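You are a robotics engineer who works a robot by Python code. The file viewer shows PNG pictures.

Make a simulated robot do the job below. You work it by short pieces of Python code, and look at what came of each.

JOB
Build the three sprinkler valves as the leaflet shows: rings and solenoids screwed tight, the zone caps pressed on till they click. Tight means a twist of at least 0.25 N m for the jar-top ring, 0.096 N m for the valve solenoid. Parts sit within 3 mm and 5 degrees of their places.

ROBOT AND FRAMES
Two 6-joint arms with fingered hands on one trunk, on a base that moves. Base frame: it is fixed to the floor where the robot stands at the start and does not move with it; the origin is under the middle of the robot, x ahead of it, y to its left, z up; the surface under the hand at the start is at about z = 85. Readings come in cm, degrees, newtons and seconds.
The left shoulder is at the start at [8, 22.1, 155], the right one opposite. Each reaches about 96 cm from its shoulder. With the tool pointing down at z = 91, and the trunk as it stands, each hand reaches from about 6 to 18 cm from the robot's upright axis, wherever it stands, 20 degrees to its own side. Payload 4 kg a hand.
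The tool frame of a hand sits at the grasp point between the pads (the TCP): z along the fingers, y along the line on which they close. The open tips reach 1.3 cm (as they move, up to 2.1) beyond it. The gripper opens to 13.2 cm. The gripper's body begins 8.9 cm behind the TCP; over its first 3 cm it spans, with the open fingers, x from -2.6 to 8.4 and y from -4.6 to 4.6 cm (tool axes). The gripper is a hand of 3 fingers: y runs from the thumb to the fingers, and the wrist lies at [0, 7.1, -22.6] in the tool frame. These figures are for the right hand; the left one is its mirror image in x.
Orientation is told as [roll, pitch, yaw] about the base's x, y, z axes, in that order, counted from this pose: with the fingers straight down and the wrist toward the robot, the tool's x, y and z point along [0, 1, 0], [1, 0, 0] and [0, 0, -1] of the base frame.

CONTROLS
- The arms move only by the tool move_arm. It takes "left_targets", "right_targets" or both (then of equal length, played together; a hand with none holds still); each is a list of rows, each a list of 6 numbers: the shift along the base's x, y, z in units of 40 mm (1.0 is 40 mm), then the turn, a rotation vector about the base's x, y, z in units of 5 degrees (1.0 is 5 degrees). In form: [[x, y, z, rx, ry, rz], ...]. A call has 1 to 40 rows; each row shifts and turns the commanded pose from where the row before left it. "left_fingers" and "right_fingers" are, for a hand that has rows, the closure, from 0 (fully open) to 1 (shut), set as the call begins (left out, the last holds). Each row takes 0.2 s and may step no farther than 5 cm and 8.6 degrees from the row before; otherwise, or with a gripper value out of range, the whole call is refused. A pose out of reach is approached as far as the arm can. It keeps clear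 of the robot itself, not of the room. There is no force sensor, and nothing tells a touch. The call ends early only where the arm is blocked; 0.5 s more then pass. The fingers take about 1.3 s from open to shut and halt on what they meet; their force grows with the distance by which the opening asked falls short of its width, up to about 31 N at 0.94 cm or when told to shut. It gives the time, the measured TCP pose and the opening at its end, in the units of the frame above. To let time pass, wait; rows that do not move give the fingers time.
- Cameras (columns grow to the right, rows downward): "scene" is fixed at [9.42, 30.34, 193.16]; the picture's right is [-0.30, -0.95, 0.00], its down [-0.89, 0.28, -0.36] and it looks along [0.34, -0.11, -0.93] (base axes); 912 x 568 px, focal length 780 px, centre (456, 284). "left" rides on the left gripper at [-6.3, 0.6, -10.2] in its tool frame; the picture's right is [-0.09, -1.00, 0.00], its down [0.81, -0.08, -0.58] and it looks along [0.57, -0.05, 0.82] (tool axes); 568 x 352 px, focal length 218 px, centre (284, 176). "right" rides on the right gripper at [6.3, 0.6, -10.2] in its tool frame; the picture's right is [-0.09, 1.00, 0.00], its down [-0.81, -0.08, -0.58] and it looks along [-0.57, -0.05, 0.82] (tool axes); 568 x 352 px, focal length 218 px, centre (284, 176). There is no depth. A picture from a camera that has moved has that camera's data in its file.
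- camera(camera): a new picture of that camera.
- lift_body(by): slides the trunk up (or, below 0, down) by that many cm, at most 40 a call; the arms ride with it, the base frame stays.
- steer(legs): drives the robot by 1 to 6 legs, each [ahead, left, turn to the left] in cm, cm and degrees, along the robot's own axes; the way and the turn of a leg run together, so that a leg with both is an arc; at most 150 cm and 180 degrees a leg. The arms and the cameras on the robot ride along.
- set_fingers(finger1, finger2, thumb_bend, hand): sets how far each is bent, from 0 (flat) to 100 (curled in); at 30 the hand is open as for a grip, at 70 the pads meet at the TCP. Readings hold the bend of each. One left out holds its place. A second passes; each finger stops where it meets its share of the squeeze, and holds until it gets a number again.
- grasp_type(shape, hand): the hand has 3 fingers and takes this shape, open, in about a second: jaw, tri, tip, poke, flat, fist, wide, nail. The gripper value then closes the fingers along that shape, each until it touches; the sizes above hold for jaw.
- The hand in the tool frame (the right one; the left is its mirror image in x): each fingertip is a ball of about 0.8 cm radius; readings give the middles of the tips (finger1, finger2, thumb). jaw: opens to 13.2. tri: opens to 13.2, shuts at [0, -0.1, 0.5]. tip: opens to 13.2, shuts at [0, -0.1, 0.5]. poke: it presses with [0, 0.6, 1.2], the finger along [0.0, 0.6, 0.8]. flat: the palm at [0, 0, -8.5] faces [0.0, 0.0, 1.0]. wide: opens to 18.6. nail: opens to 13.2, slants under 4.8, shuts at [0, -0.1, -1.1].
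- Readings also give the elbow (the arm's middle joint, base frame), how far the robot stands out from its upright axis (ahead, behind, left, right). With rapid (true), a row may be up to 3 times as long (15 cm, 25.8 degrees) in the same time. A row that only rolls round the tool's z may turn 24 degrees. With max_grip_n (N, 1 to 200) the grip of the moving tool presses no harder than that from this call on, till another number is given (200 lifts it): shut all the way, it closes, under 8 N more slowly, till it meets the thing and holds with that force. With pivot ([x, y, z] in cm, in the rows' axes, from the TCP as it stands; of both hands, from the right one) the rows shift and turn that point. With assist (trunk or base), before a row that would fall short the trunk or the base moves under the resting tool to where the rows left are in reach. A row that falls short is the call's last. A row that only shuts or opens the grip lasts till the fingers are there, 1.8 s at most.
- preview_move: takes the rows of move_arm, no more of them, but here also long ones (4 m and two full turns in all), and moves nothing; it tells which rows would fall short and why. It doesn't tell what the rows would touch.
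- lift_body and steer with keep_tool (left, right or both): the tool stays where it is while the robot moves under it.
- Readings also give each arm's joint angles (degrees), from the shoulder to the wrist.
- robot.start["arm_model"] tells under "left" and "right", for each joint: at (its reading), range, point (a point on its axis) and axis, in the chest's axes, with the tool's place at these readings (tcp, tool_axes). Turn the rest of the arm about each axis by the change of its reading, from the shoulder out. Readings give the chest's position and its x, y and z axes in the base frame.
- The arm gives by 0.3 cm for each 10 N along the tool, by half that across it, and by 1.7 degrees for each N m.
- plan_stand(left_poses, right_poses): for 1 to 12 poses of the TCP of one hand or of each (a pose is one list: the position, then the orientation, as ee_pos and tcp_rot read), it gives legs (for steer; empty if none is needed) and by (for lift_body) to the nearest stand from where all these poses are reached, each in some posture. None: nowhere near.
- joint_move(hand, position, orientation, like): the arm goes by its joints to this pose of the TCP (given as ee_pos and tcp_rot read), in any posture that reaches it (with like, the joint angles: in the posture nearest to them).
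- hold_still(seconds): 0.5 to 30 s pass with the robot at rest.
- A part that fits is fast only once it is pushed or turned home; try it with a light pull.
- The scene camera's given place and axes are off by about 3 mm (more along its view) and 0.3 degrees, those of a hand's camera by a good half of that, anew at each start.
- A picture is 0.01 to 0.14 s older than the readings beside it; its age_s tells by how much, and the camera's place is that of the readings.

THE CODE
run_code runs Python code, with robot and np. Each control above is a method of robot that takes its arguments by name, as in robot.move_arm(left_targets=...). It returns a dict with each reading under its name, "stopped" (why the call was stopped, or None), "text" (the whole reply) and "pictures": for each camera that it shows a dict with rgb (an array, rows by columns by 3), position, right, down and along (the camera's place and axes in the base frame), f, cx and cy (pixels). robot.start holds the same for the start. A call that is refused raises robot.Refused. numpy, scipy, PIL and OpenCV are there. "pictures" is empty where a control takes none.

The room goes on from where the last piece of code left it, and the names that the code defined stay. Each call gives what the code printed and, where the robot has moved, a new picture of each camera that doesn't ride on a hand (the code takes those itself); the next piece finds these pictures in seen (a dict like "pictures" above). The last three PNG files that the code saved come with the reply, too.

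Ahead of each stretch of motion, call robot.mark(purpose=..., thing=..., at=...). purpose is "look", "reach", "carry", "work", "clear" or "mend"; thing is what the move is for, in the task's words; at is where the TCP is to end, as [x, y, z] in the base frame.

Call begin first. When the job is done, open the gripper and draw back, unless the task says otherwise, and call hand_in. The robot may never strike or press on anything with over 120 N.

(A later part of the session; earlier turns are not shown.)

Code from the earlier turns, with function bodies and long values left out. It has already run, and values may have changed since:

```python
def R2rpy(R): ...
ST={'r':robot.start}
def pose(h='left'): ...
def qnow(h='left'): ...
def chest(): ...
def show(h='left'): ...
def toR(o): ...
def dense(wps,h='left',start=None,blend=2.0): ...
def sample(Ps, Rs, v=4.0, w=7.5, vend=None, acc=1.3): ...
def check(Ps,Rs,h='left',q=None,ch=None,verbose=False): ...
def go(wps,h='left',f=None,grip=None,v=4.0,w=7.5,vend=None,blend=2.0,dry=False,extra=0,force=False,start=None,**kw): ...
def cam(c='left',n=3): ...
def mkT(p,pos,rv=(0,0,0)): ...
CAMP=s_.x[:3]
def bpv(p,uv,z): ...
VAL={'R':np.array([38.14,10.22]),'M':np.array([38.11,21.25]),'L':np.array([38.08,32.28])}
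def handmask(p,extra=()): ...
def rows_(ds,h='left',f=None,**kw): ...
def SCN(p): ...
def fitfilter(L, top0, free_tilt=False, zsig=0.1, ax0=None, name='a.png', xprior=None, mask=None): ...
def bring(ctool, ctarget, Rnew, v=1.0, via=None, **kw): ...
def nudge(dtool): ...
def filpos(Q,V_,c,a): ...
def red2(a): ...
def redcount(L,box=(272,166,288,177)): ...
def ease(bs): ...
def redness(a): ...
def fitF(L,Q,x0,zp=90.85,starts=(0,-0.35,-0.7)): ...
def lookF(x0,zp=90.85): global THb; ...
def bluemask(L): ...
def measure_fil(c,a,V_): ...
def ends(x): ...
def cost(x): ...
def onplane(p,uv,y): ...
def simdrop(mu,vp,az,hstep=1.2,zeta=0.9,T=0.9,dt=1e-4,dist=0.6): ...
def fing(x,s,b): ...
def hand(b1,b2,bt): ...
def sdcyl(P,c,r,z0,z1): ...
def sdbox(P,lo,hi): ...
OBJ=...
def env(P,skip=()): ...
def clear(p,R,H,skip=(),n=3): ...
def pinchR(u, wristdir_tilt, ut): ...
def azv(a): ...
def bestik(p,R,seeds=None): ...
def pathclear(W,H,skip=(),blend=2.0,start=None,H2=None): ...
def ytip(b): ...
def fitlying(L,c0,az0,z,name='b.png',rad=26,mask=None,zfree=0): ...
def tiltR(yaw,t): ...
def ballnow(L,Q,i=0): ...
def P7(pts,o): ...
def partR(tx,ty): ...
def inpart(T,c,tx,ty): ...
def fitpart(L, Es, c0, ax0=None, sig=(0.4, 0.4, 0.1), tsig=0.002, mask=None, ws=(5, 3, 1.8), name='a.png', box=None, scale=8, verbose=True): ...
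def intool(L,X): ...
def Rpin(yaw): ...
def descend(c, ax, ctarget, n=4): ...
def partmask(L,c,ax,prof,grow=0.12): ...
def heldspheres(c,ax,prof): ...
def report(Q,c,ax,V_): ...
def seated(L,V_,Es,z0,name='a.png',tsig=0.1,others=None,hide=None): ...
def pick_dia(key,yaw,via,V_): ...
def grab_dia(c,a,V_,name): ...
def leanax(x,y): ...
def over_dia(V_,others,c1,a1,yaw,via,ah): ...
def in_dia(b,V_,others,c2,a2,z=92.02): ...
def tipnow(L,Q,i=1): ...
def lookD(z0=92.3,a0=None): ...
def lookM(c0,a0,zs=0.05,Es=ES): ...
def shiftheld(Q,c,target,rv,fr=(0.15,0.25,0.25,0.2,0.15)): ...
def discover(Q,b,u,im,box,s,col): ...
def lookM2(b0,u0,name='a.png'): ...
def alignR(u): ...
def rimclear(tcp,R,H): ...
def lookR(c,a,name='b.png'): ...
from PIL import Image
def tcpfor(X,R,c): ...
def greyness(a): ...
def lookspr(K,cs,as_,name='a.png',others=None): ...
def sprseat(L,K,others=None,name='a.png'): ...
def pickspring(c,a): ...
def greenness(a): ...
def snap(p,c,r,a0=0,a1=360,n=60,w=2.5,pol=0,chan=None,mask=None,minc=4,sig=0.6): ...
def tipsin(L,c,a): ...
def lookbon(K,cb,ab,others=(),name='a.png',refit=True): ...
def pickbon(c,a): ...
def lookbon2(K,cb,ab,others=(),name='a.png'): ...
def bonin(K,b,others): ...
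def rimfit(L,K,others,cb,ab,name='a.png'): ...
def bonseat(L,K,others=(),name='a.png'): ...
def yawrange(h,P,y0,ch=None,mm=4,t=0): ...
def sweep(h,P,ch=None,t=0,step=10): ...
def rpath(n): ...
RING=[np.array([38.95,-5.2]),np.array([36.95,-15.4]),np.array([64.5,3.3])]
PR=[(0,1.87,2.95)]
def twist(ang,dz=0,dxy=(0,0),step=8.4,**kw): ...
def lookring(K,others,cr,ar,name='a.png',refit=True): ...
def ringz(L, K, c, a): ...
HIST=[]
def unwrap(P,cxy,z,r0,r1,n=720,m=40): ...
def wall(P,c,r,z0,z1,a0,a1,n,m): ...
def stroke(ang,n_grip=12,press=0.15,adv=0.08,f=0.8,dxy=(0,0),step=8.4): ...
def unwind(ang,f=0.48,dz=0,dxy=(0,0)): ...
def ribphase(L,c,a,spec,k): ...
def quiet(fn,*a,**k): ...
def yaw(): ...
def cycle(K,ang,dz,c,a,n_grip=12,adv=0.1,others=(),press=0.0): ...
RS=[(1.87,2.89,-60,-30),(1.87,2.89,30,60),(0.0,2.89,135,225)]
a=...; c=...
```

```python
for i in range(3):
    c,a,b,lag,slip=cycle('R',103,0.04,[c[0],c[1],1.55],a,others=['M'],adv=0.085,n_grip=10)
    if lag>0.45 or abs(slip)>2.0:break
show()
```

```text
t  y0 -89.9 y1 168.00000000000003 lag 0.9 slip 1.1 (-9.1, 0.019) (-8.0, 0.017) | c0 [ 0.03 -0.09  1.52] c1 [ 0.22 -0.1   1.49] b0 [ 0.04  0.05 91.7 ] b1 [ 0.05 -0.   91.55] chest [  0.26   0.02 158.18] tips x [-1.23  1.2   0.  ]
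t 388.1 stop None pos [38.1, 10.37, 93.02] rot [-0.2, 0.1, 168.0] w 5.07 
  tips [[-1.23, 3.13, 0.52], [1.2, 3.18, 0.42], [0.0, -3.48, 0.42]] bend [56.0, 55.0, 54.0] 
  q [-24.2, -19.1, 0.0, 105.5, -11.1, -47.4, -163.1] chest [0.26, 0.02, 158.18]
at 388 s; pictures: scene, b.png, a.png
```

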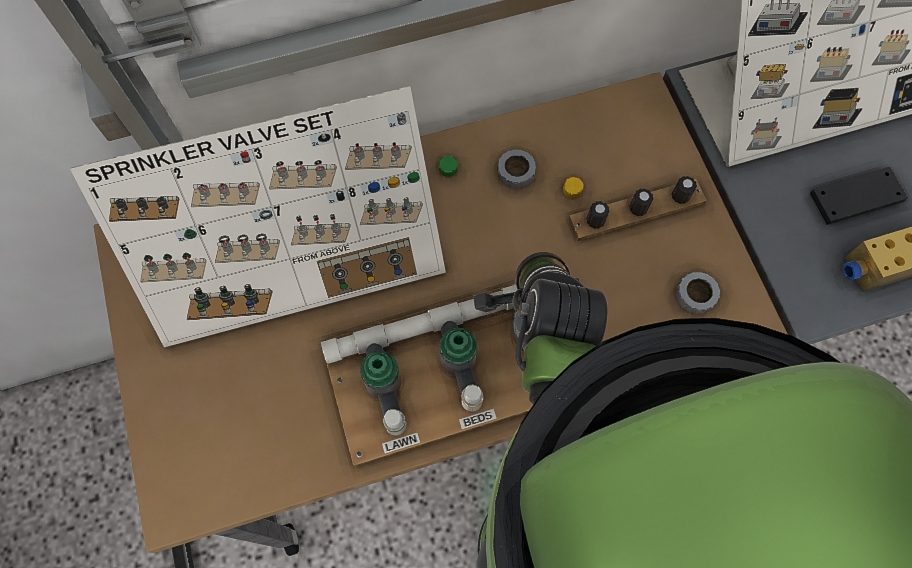

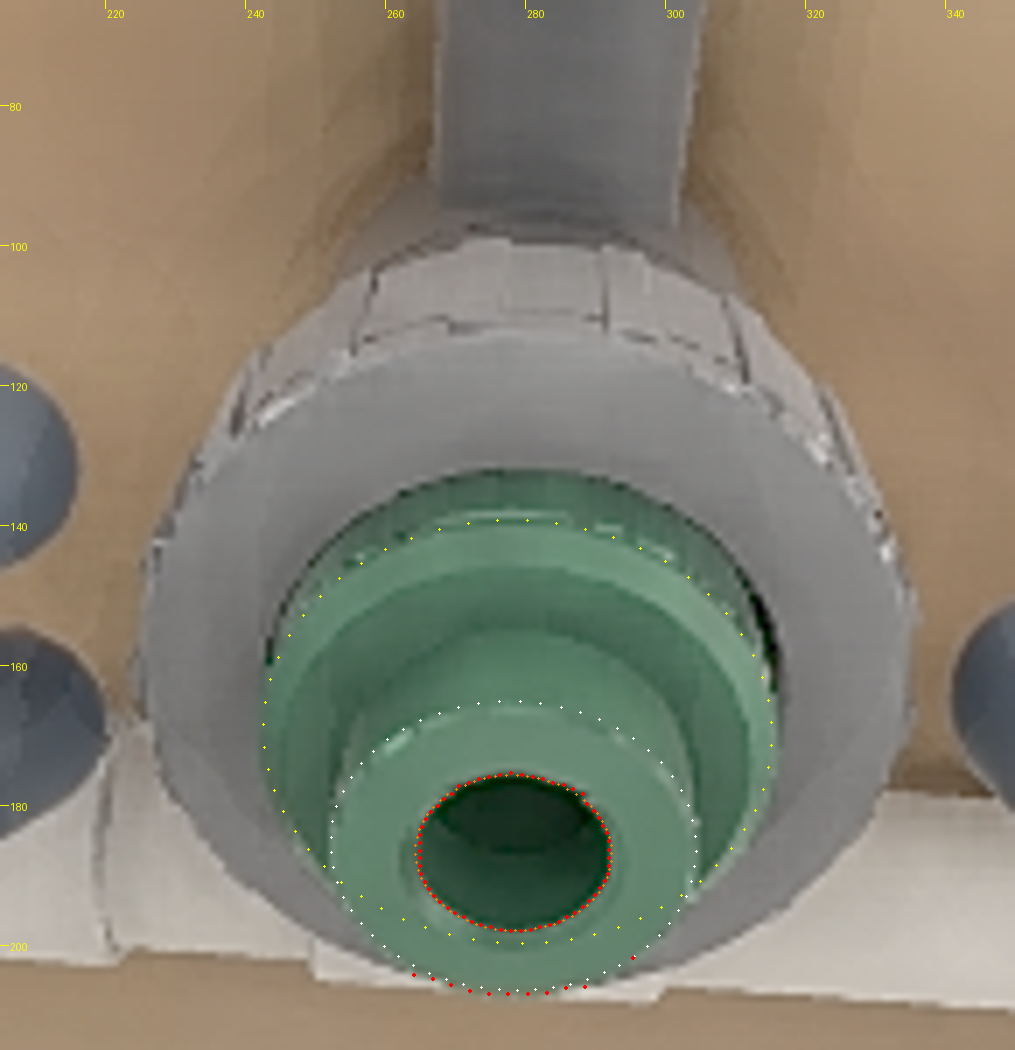

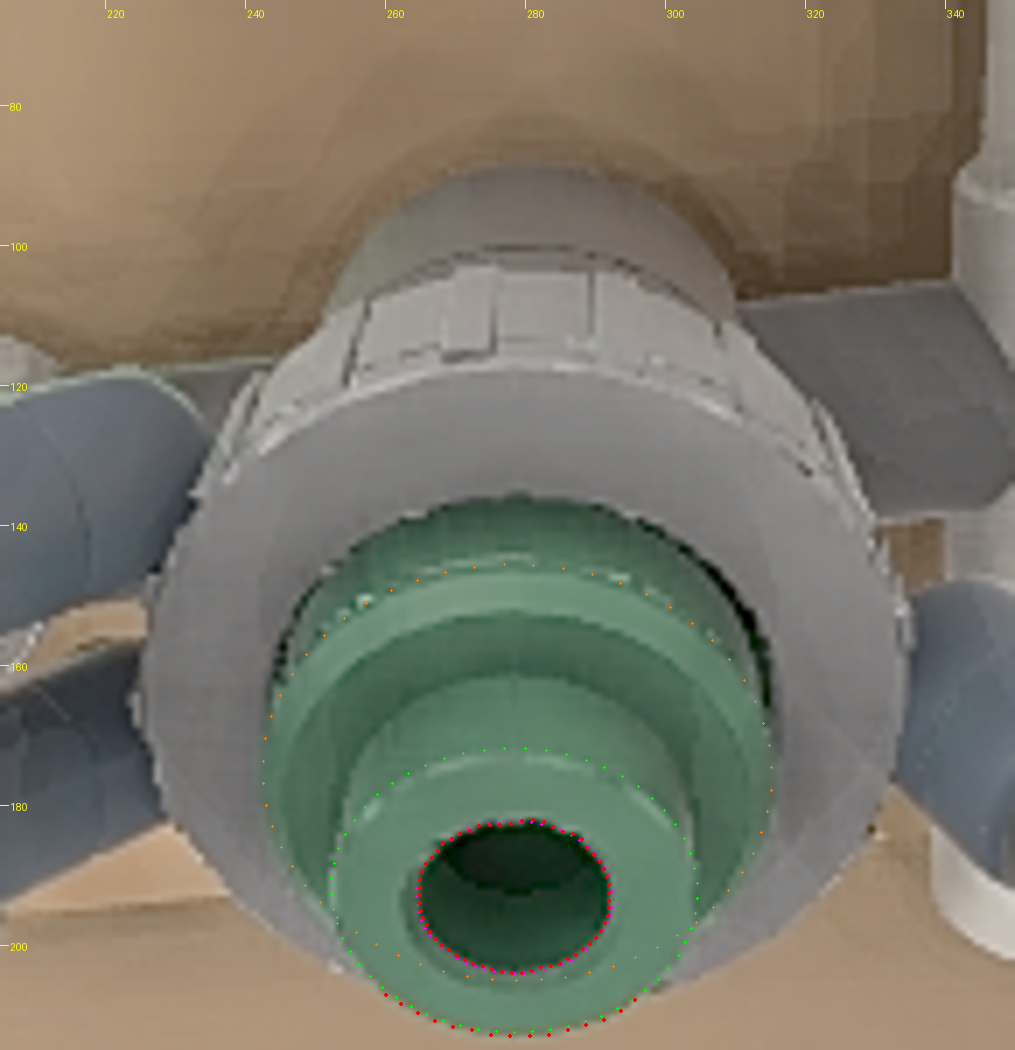

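```python
ph0=ribphase(HIST[-1],c,a,RS,18);y0=yaw()
rows_([(0,0,0),(0,0,0,0,0,-1.5),(0,0,0,0,0,-1.5),(0,0,0,0,0,-1.0)],f=0.8,max_grip_n=14);show()
L,Q,c,a,b=lookring('R',[],c,a);ph1=ribphase(L,c,a,RS,18)
print('hand turned',y0-yaw(),'lag',yaw()-(167.05-4),'slip',ph1[0]-ph0[0])
```

```text
t 389.4 stop None pos [38.17, 10.16, 93.01] rot [0.1, -0.1, 163.7] w 5.04 
  tips [[-1.14, 3.2, 0.53], [1.2, 3.18, 0.42], [0.0, -3.5, 0.27]] bend [55.0, 56.0, 54.0] 
  q [-23.1, -19.1, 0.0, 105.5, -5.9, -46.7, -170.9] chest [0.17, -0.17, 158.27]
offset [-0.05  0.06  0.05] rot [ 0.03  0.   -0.01] n [60, 15] rms px 0.42
base [ 0.02 -0.06  1.52] lean [0.74 0.2 ] n [16, 4, 6, 9] rms 0.46 | world [38.22 10.12 91.49]
base rel. axis [ 0.03 -0.03 91.53] tilt x,y deg [0.5 0.7]
hand turned 4.30000000000004 lag 0.6499999999999773 slip 4.8
at 389 s; pictures: scene, a.png
```

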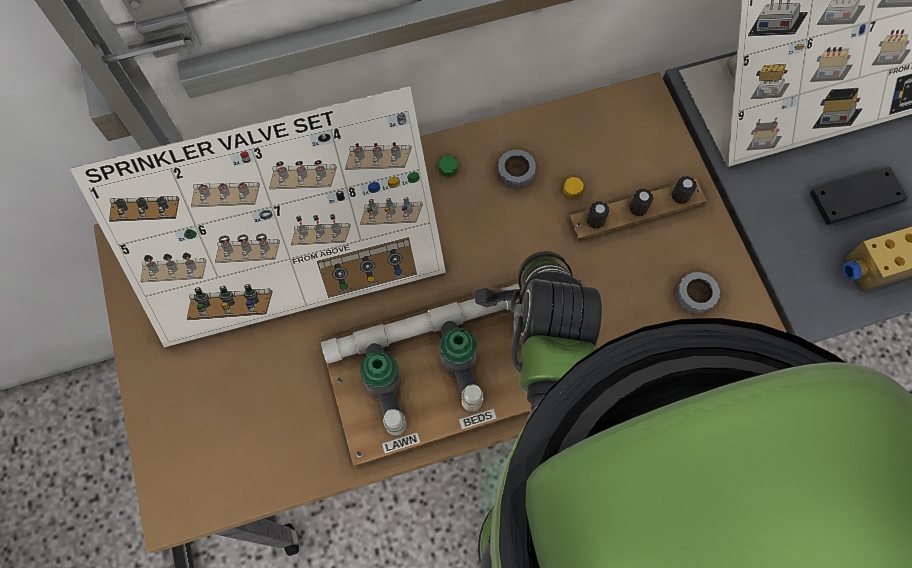

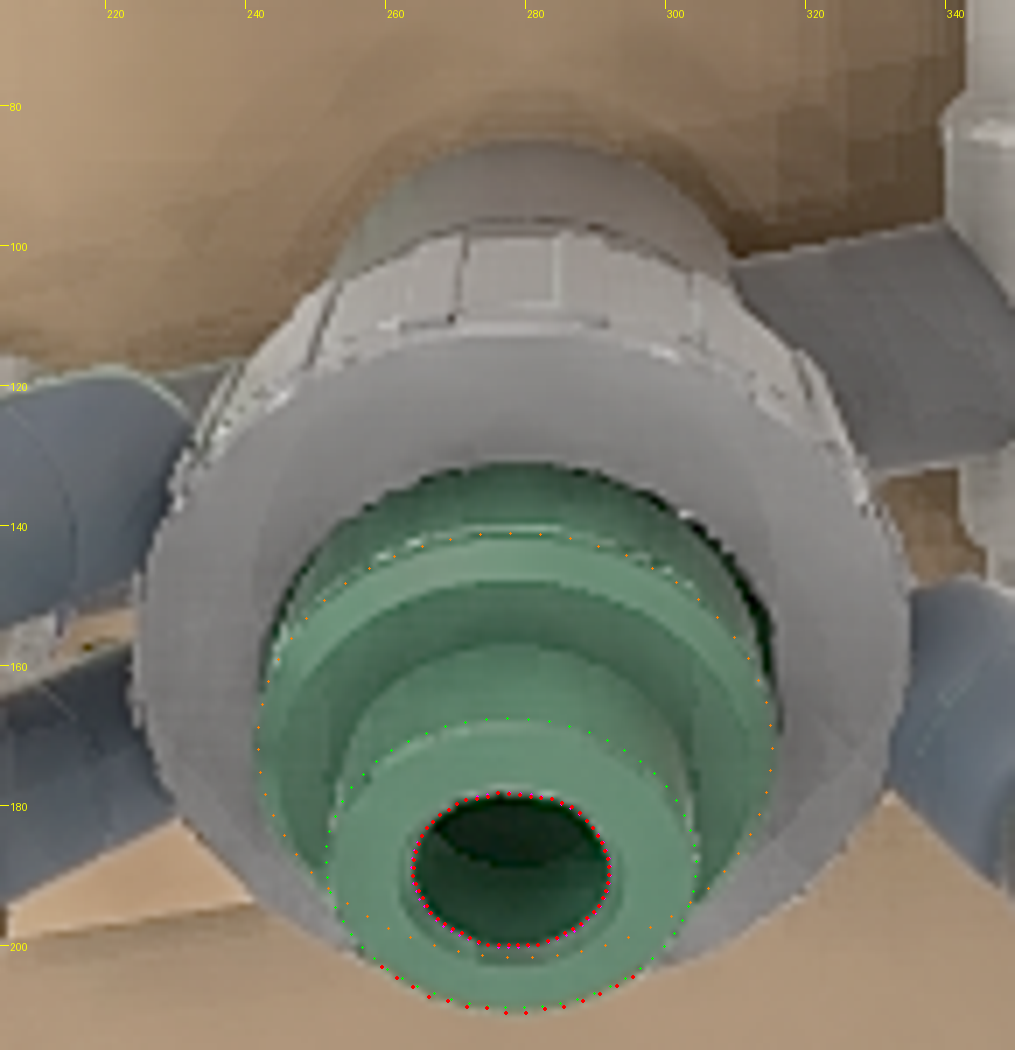

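```python
rows_([(0,0,0.05)]+[(0,0,0,0,0,x) for x in (7,15,15,8)],f=0.48);y0=yaw();show()
L0,Q0,c0,a0,b0=quiet(lookring,'R',[],c,a,name='b.png');ph0=ribphase(L0,c0,a0,RS,18)
rows_([(0,0,0)]+[(0,0,0,0,0,x) for x in (-2,-3,-2,-1)],f=0.9,max_grip_n=22);show()
L,Q,c,a,b=lookring('R',[],c0,a0);ph1=ribphase(L,c,a,RS,18)
print('hand turned',y0-yaw(),'lag',8-(y0-yaw()),'slip',ph1[0]-ph0[0],ph0,ph1)
```

```text
t 391.9 stop None pos [38.06, 10.16, 93.1] rot [0.1, -0.1, -151.9] w 6.81 
  tips [[-1.15, 4.22, 0.48], [1.2, 4.23, 0.51], [0.1, -4.39, 0.31]] bend [50.0, 49.0, 48.0] 
  q [-32.6, -14.7, 0.0, 102.2, -36.6, -69.6, -111.6] chest [0.14, -0.19, 158.27]
t 393.9 stop None pos [38.09, 10.27, 93.04] rot [0.2, -0.4, -158.4] w 4.94 
  tips [[-1.22, 3.05, 0.48], [1.12, 3.22, 0.5], [0.02, -3.4, 0.39]] bend [56.0, 55.0, 54.0] 
  q [-31.3, -15.7, 0.0, 102.8, -34.1, -64.8, -118.5] chest [0.19, -0.14, 158.27]
offset [ 0.08 -0.   -0.05] rot [0.09 0.02 0.01] n [60, 15] rms px 0.4
base [ 0.06 -0.03  1.4 ] lean [ 0.42 -0.64] n [25, 4, 6, 12] rms 0.43 | world [38.13 10.21 91.64]
base rel. axis [ 0.07  0.01 91.58] tilt x,y deg [-0.4  0.4]
hand turned 6.5 lag 1.5 slip 4.800000000000001 (-7.4, 0.022) (-2.6, 0.02)
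at 394 s; pictures: scene, b.png, a.png
```

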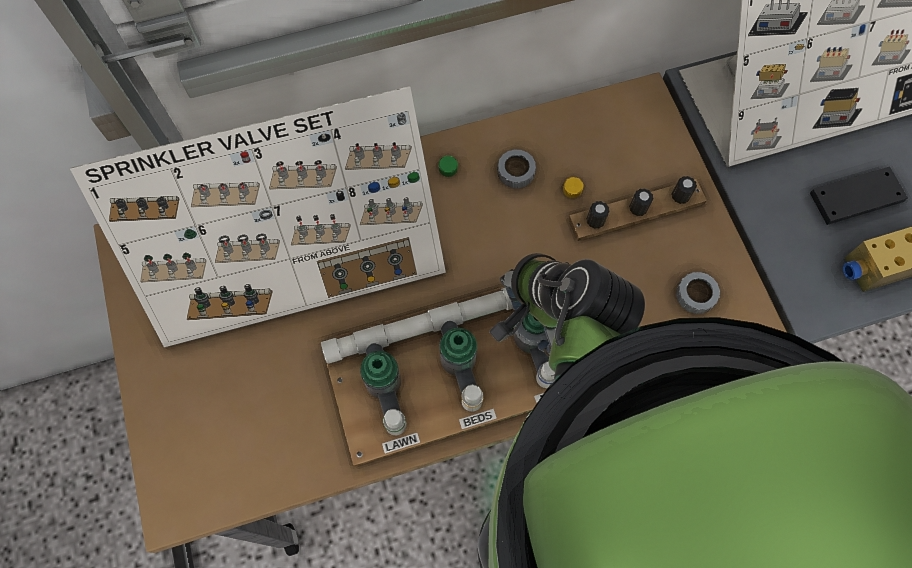

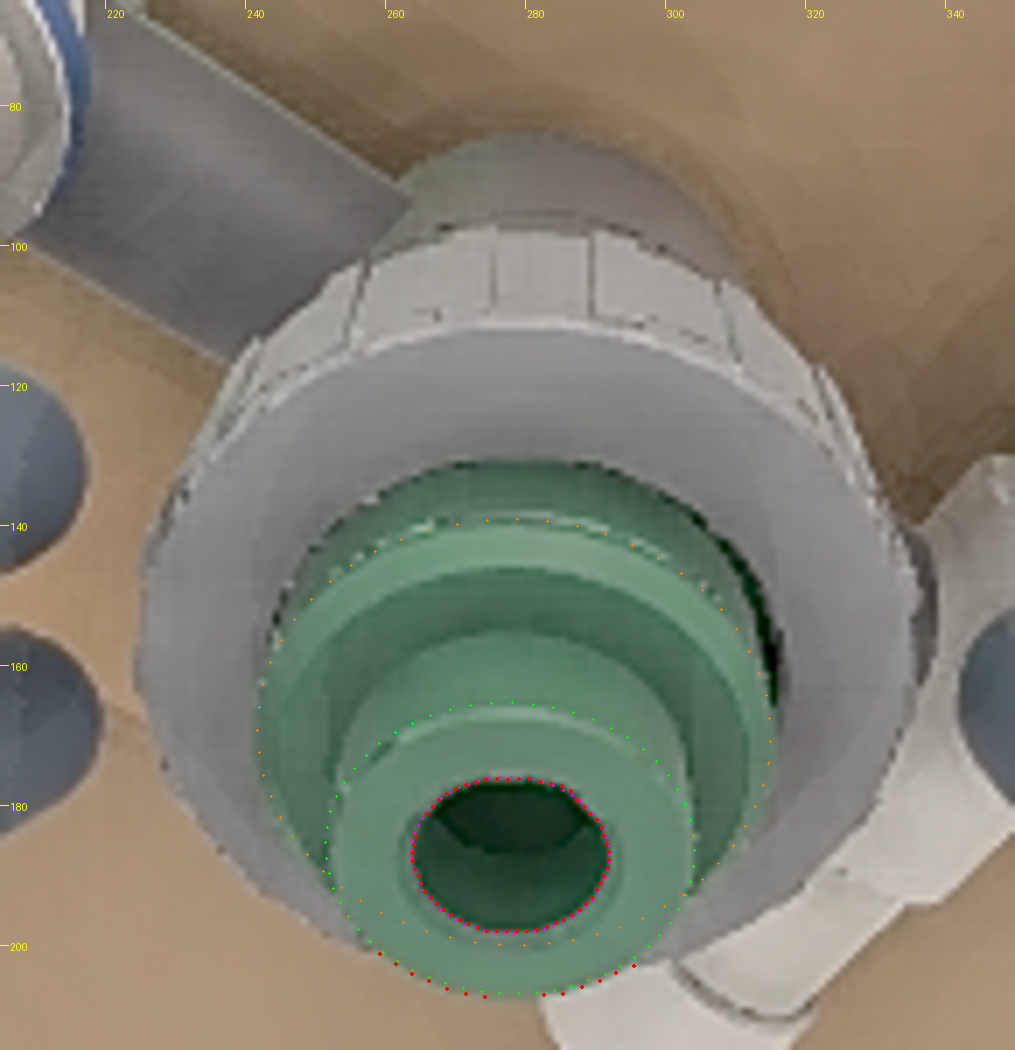

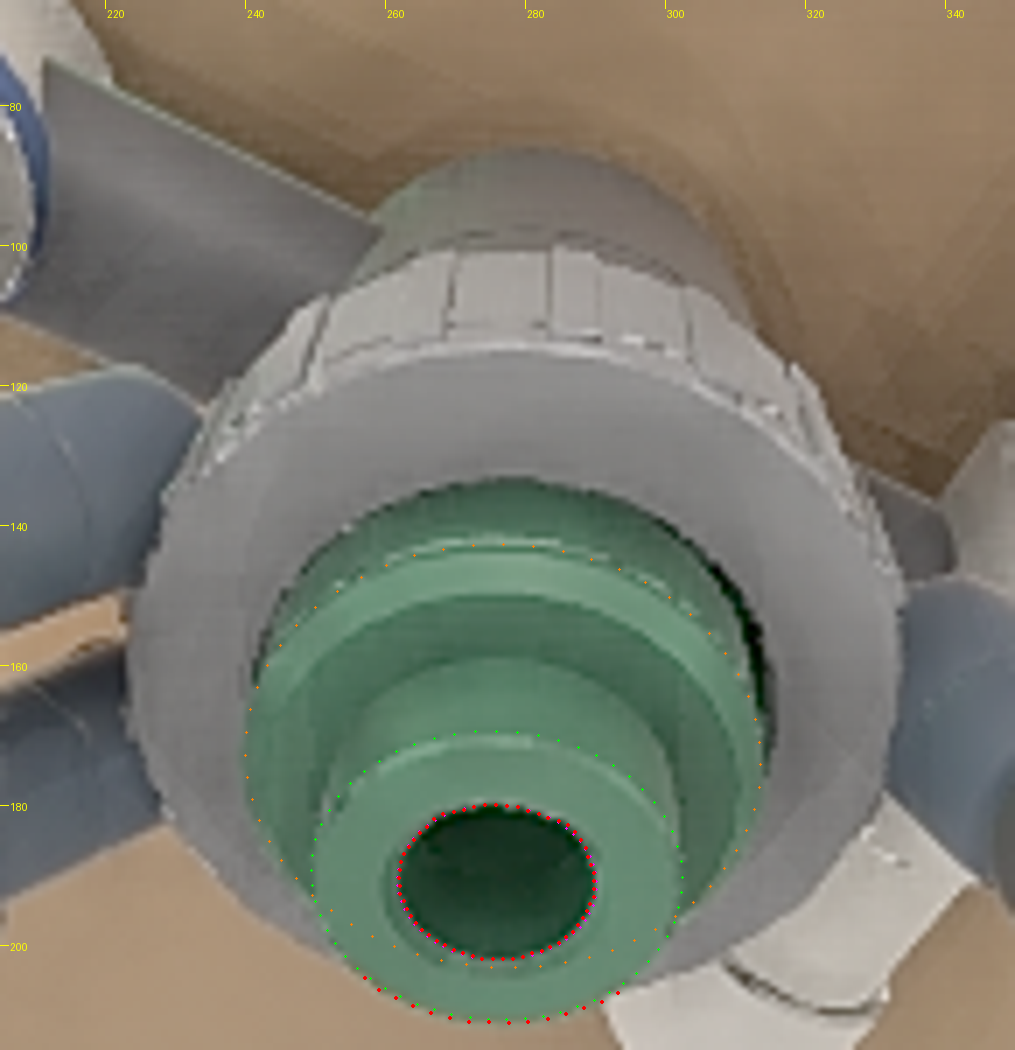

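```python
OBJ['vR']=(OBJ['vR'][0],[(3.0,93.5),(1.8,94.3),(1.2,95.5)])
robot.mark(purpose="clear",thing="first jar-top ring",at=[38.1,10.2,97.8])
rows_([(0,0,0)],f=0.42);show()
p,R0=pose();R=toR(-145);X=RING[1]+[0.2,0.15];tg=np.r_[X,85.1+1.72]
W=[(p+[0,0,4.9],R0),([37.8,2.5,98.2],toR(-152)),(tg+[0,3,6.5],R),(tg+[0,0,3.3],R)]
pathclear(W,hand(47,47,47),blend=1.5);print(clear(tg,R,hand(47,47,47),n=4))
robot.mark(purpose="reach",thing="second jar-top ring",at=[float(x) for x in tg])
go(W,v=3.5,vend=0.8,blend=1.5);show()
L=cam(n=8)
ER0=[(1.87,1.9,70,290,1),(1.87,2.89,-100,100,0),(0.0,2.89,140,220,0)]
c0=L['R'].T@(np.r_[X,85.1]-L['tcp'])
c,a=fitpart(L,ER0,c0,sig=(0.3,0.3,0.08),ws=(5,3,1.5),name='a.png')
Image.fromarray(np.clip(L['rgb'],0,255).astype(np.uint8)).resize((1136,704)).save('b.png')
```

```text
t 395.3 stop None pos [38.1, 10.22, 93.08] rot [0.2, -0.3, -159.7] w 7.57 
  tips [[-1.23, 4.64, 0.5], [1.24, 4.58, 0.49], [0.07, -4.89, 0.41]] bend [47.0, 47.0, 47.0] 
  q [-31.3, -15.8, 0.0, 103.0, -33.7, -64.1, -119.6] chest [0.12, -0.18, 158.27]
closest ((0.06, 'spR', 13), array([38.1, 10.2, 93.1]))
[(0.03, 'table', 13), (0.56, 'ring3', 0), (8.62, 'sol2', 37), (9.57, 'capB', 61)]
t 398.3 stop None pos [36.89, -15.26, 90.1] rot [-0.1, 0.2, -145.4] w 7.62 
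  tips [[-1.23, 4.64, 0.5], [1.24, 4.58, 0.49], [0.07, -4.89, 0.41]] bend [47.0, 47.0, 47.0] 
  q [-60.9, 16.9, 0.0, 61.2, -40.1, -84.5, -78.1] chest [0.2, -0.28, 158.25]
base [ 0.33 -0.21  4.93] lean [0.12 0.19] n [36, 32, 13] rms 0.4 | world [ 37.26 -15.4   85.17]
at 398 s; pictures: scene, a.png, b.png
```

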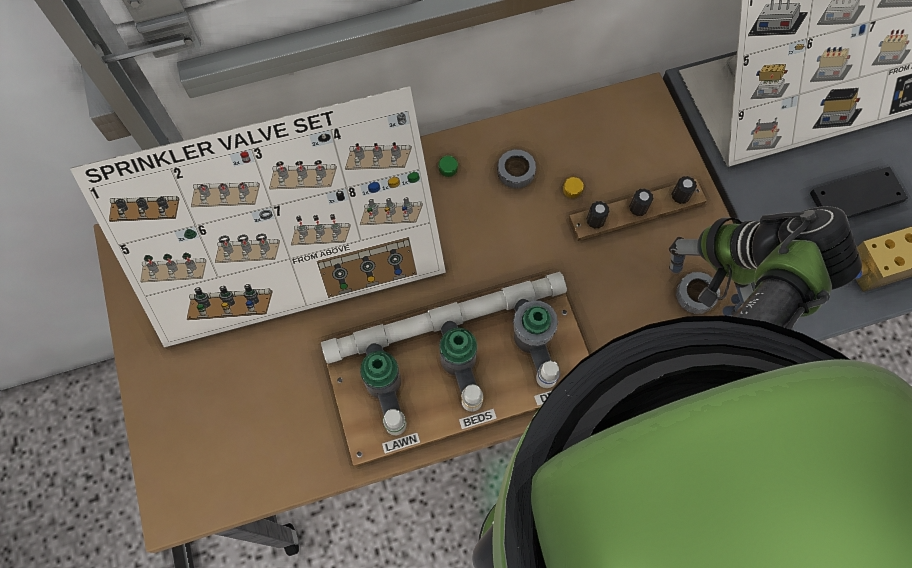

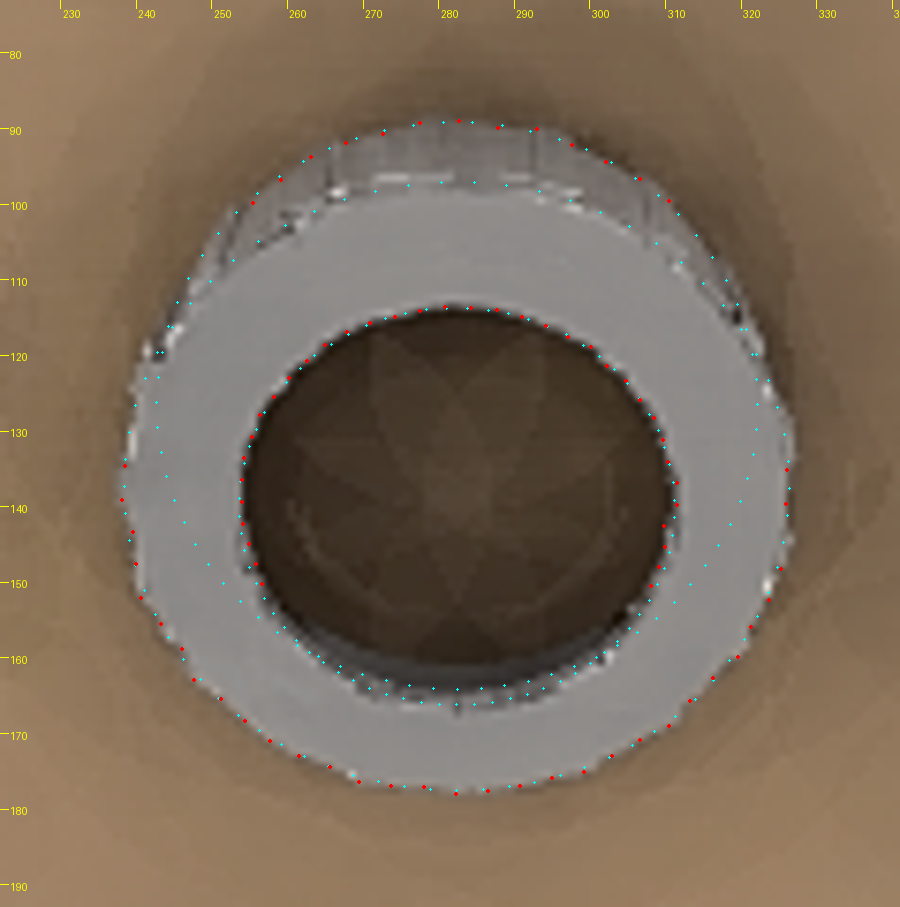

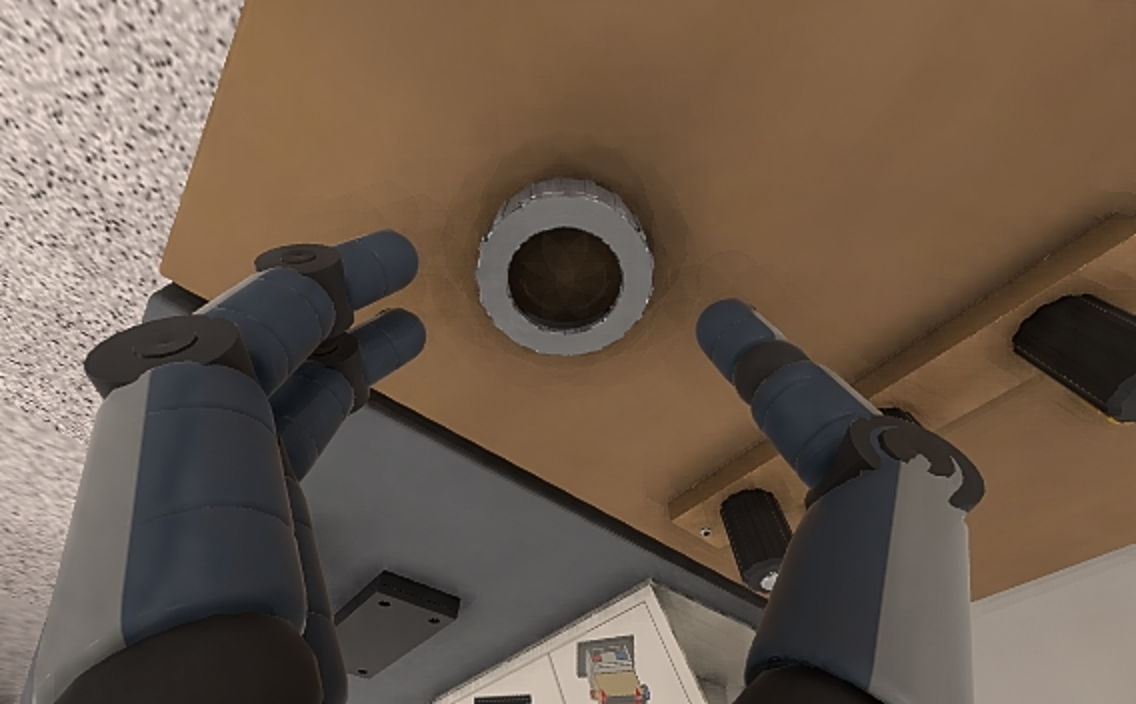

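```python
def pickring(c,a):
    TR=[0,0.03,1.78]
    rows_(descend(c,a,TR));show()
    L=cam(n=6)
    c,a=fitpart(L,ER0,TR,sig=(0.2,0.2,0.1),ws=(4,2,1.5),name='b.png')
    if np.hypot(c[0]-TR[0],c[1]-TR[1])<0.35 and 1.6<c[2]<1.95:
        p,R=pose();d=R@(c-TR)*0.85;d[2]=0
        rows_([d],f=0.8,max_grip_n=12);show()
        L=cam(n=6)
        c,a=fitpart(L,ER0,[0,0.03,c[2]],sig=(0.2,0.2,0.05),tsig=0.02,ws=(3,2,1.5),name='a.png');tipsin(L,c,a)
    return L,c,a
L,c,a=pickring(c,a)
```

```text
t 399.6 stop None pos [37.46, -15.41, 86.95] rot [-0.2, 0.0, -144.9] w 7.62 
  tips [[-1.23, 4.64, 0.5], [1.24, 4.58, 0.49], [0.07, -4.89, 0.41]] bend [47.0, 47.0, 47.0] 
  q [-60.4, 20.5, 0.0, 50.1, -40.8, -78.8, -73.3] chest [0.2, -0.28, 158.25]
base [-0.15  0.13  1.78] lean [ 0.23 -0.01] n [33, 32, 13] rms 0.41 | world [ 37.26 -15.36  85.18]
t 400.4 stop None pos [37.28, -15.45, 87.01] rot [-0.2, 0.0, -144.9] w 4.81 
  tips [[-1.25, 3.43, 0.57], [1.21, 3.32, 0.57], [0.05, -3.52, 0.49]] bend [54.0, 55.0, 55.0] 
  q [-60.6, 20.3, 0.0, 50.6, -40.7, -79.1, -73.4] chest [0.18, -0.27, 158.25]
base [-0.05 -0.03  1.82] lean [0.58 0.01] n [34, 21, 11] rms 0.42 | world [ 37.27 -15.39  85.19]
tips r,h [(3.66, 1.27), (3.58, 1.24), (3.49, 1.33)]
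at 400 s; pictures: scene, b.png, a.png
```

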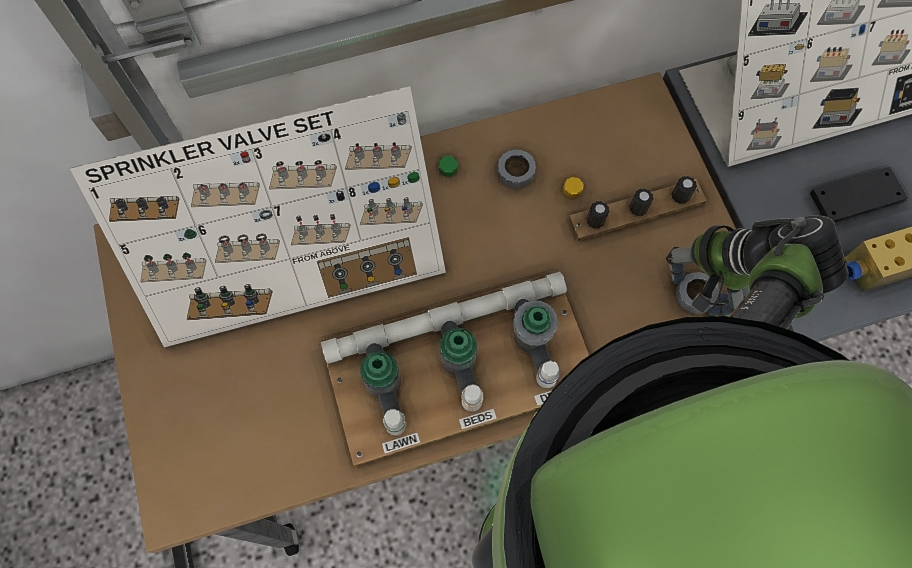

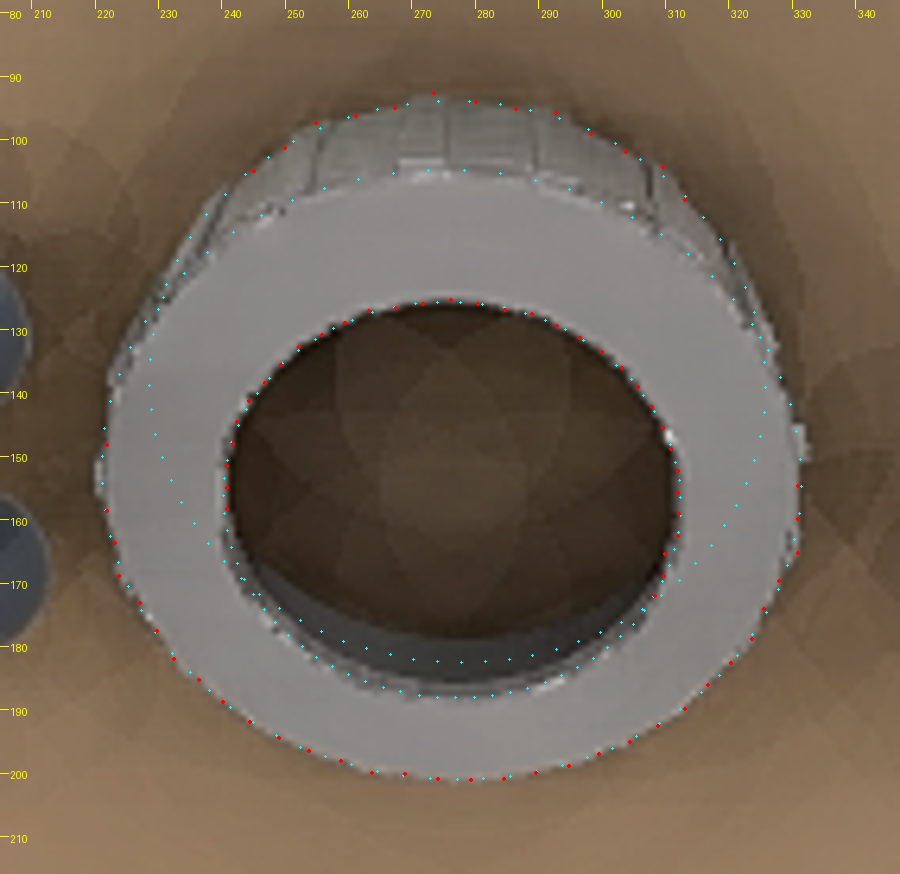

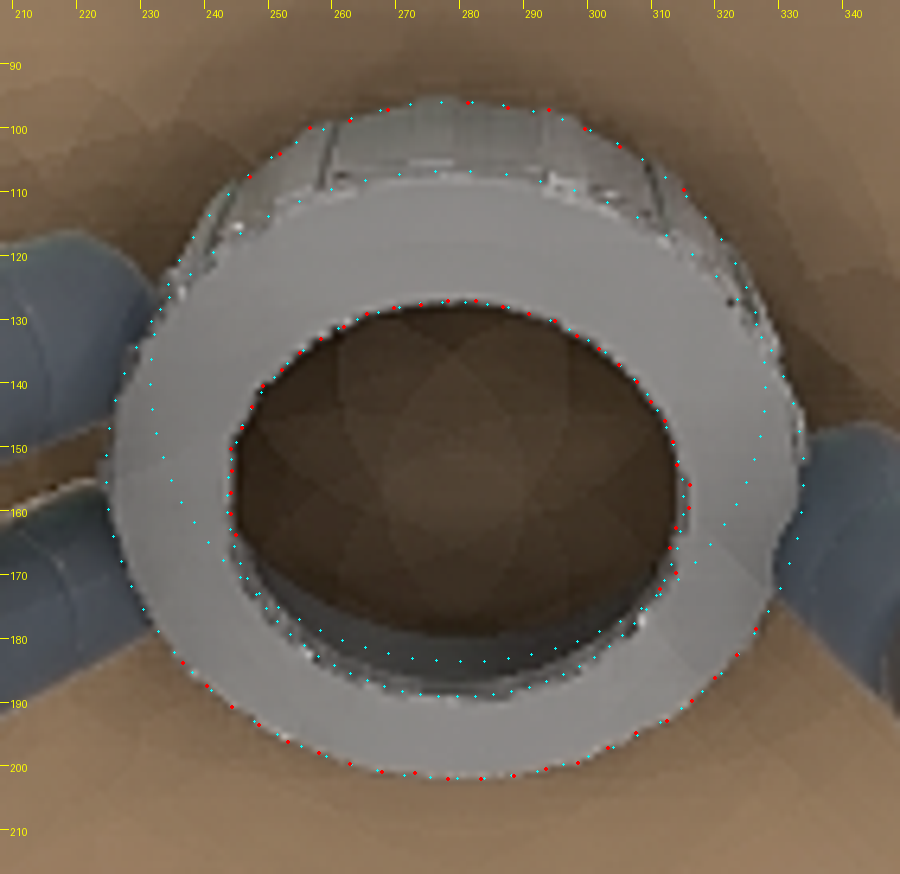

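```python
cr,ar=c,a
OBJ.pop('ring3')
p,R=pose();Rn=toR(-73)
tg=tcpfor([VAL['M'][0]-0.1,VAL['M'][1],93.55],Rn,cr);print(tg)
robot.mark(purpose="carry",thing="second jar-top ring onto the middle valve",at=[float(x) for x in tg-[0,0,1.1]])
W=[(p+[0,0,3.0],R),([37.7,1.5,98.2],toR(-122)),(tg+[0,-3,3.2],toR(-88)),(tg+[0,0,2.9],toR(-82)),(tg,Rn)]
H=np.vstack([hand(55,55,55),heldspheres(cr,ar,PR)])
pathclear(W[:4],H,skip=('table',),blend=1.0)
Ps,Rs=sample(*dense(W,'left',None,1.0),v=3.2,vend=0.5);print(check(Ps,Rs))
go(W,v=3.2,vend=0.5,blend=1.0);show()
ER=ER0
L,Q,c,a,b=lookring('M',['L'],cr,ar)
Image.fromarray(np.clip(L['rgb'],0,255).astype(np.uint8)).resize((1136,704)).save('b.png')
```

```text
[38.07 21.23 95.37]
closest ((0.85, 'vR', 72), array([37.8,  6.2, 98.3]))
(np.float64(4.9), np.float64(0.0), array([ -13.,   -7.,   99.,  -36., -110.,  -68.]))
t 404.3 stop None pos [38.07, 21.22, 95.34] rot [0.1, 0.2, -73.4] w 4.99 
  tips [[-1.2, 3.35, 0.52], [1.08, 3.31, 0.52], [-0.01, -3.33, 0.44]] bend [54.0, 55.0, 55.0] 
  q [-13.4, -8.0, 0.0, 99.8, -36.6, -110.2, -67.3] chest [0.24, 0.04, 158.27]
offset [ 0.18  0.05 -0.02] rot [0.36 0.07 0.13] n [56, 14, 6, 3] rms px 0.5
base [-0.05  0.06  1.71] lean [ 0.93 -0.16] n [34, 21, 12] rms 0.32 | world [38.04 21.16 93.63]
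base rel. axis [ 0.1   0.04 93.62] tilt x,y deg [-0.8 -1. ]
at 404 s; pictures: scene, a.png, b.png
```

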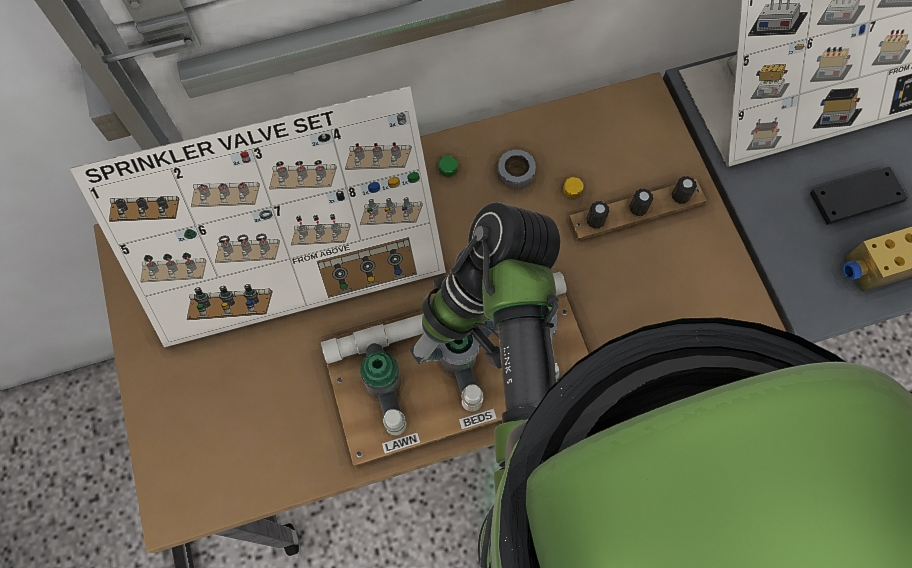

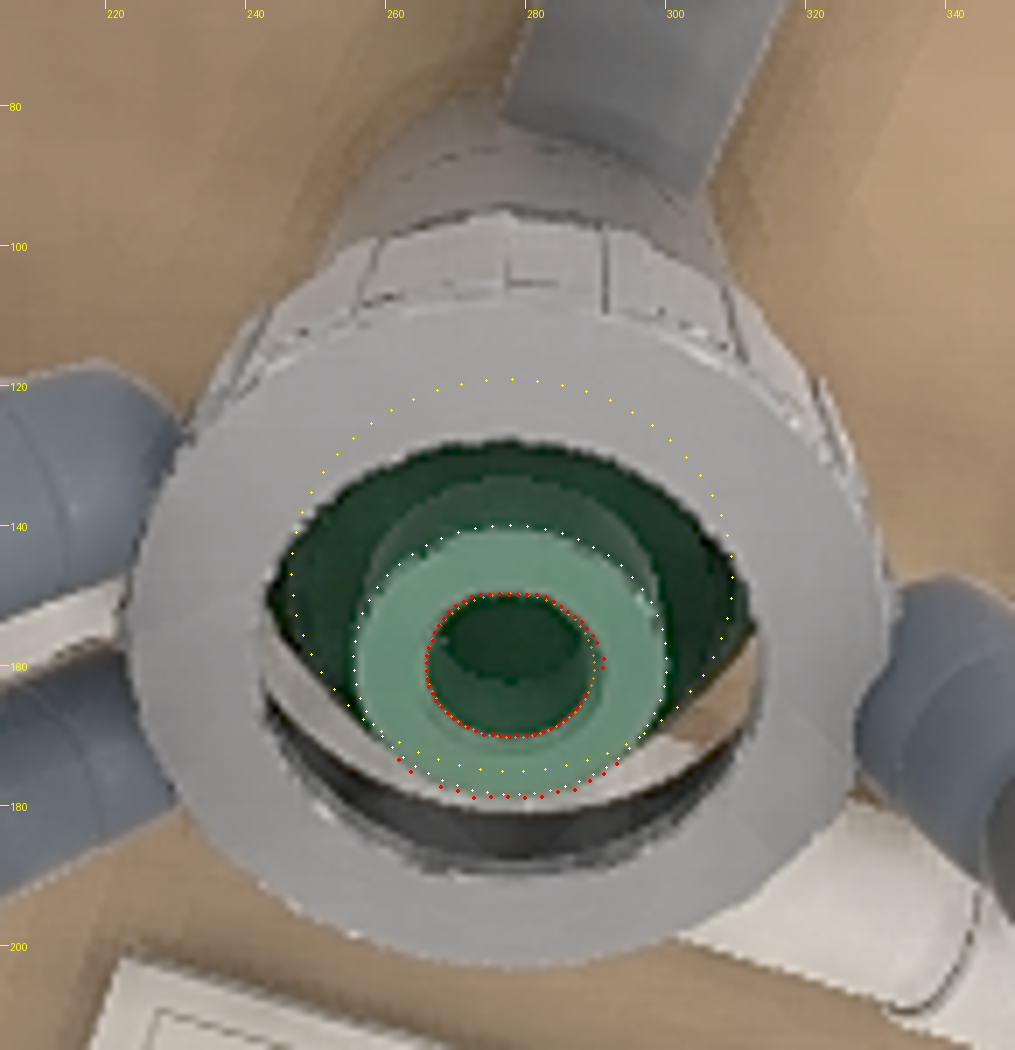

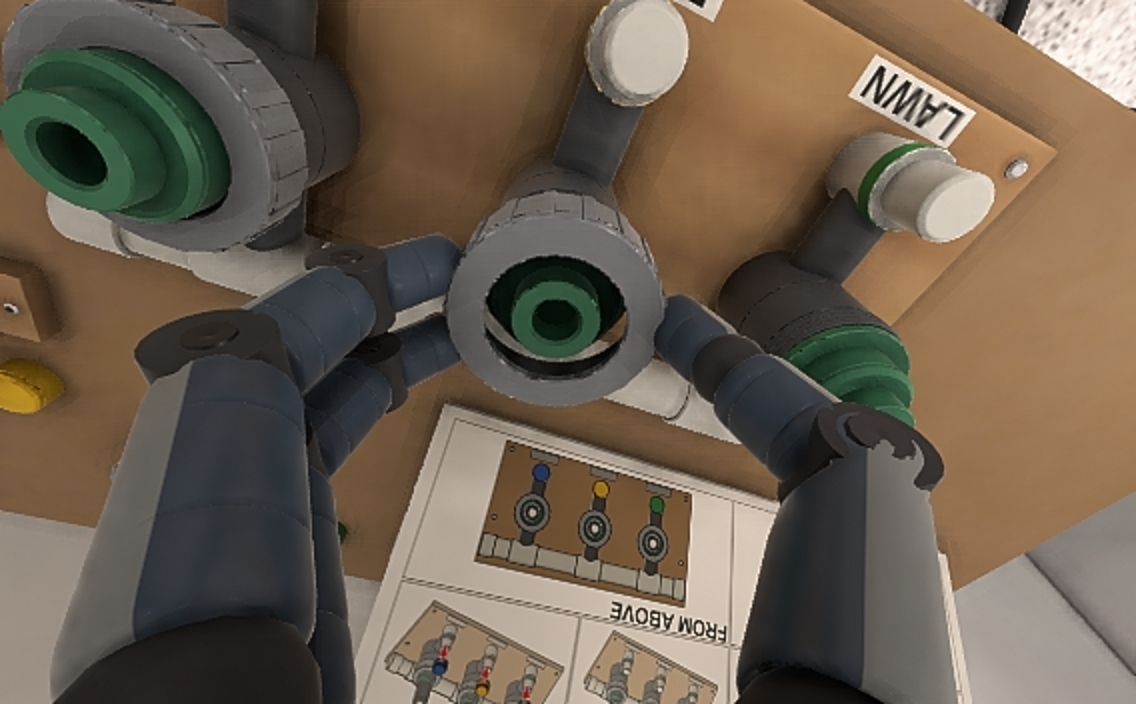

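```python
cr,ar=c,a
L,Q,c,a,b=lookring('M',['R'],cr,ar,name=None)
d=np.array([0.02,0.02,92.85])-b
rows_([np.r_[d*f,0,0,3.4*g] for f,g in [([0.6,0.6,0.4],0.4),([0.4,0.4,0.4],0.4),([0,0,0.2],0.2)]]);show()
L,Q,c,a,b=lookring('M',['R'],c,a,name='b.png')
if np.hypot(b[0],b[1])<0.14:
    d=np.array([0.02,0.02,92.33])-b
    rows_([d*f for f in [[0.8,0.8,0.25],[0,0,0.3],[0,0,0.28],[0,0,0.17]]]);show()
    L,Q,c,a,b=lookring('M',['R'],c,a)
```

```text
offset [0.15 0.13 0.06] rot [-0.18  0.08 -0.  ] n [57, 12, 25, 14] rms px 0.45
base [-0.05  0.05  1.71] lean [ 0.92 -0.19] n [34, 21, 12] rms 0.33 | world [38.04 21.16 93.63]
base rel. axis [ 0.06  0.   93.68] tilt x,y deg [-0.8 -0.5]
t 405.3 stop None pos [38.09, 21.5, 94.59] rot [-0.1, 0.2, -69.7] w 4.99 
  tips [[-1.2, 3.35, 0.52], [1.08, 3.31, 0.52], [-0.01, -3.33, 0.44]] bend [54.0, 55.0, 55.0] 
  q [-12.8, -7.3, 0.0, 97.8, -35.4, -111.0, -63.8] chest [0.23, 0.05, 158.27]
offset [ 0.11 -0.03 -0.01] rot [-0.18  0.09 -0.01] n [52, 14, 22, 3] rms px 0.47
base [-0.06  0.05  1.7 ] lean [ 0.81 -0.34] n [34, 21, 13] rms 0.39 | world [38.05 21.43 92.89]
base rel. axis [ 0.02  0.12 92.87] tilt x,y deg [-0.4 -0.6]
t 406.2 stop None pos [38.11, 21.27, 94.18] rot [-0.1, 0.1, -69.7] w 5.0 
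  tips [[-1.16, 3.29, 0.47], [1.14, 3.26, 0.49], [0.03, -3.41, 0.42]] bend [55.0, 55.0, 54.0] 
  q [-13.0, -7.1, 0.0, 97.0, -35.1, -110.6, -63.2] chest [0.11, -0.02, 158.29]
offset [0.09 0.02 0.08] rot [-0.11  0.03  0.1 ] n [60, 11, 21, 3] rms px 0.34
base [-0.11  0.    1.61] lean [0.4  0.37] n [36, 19, 12] rms 0.45 | world [38.   21.23 92.57]
base rel. axis [-0.03 -0.02 92.64] tilt x,y deg [-0.4  0.3]
at 406 s; pictures: scene, b.png, a.png
```

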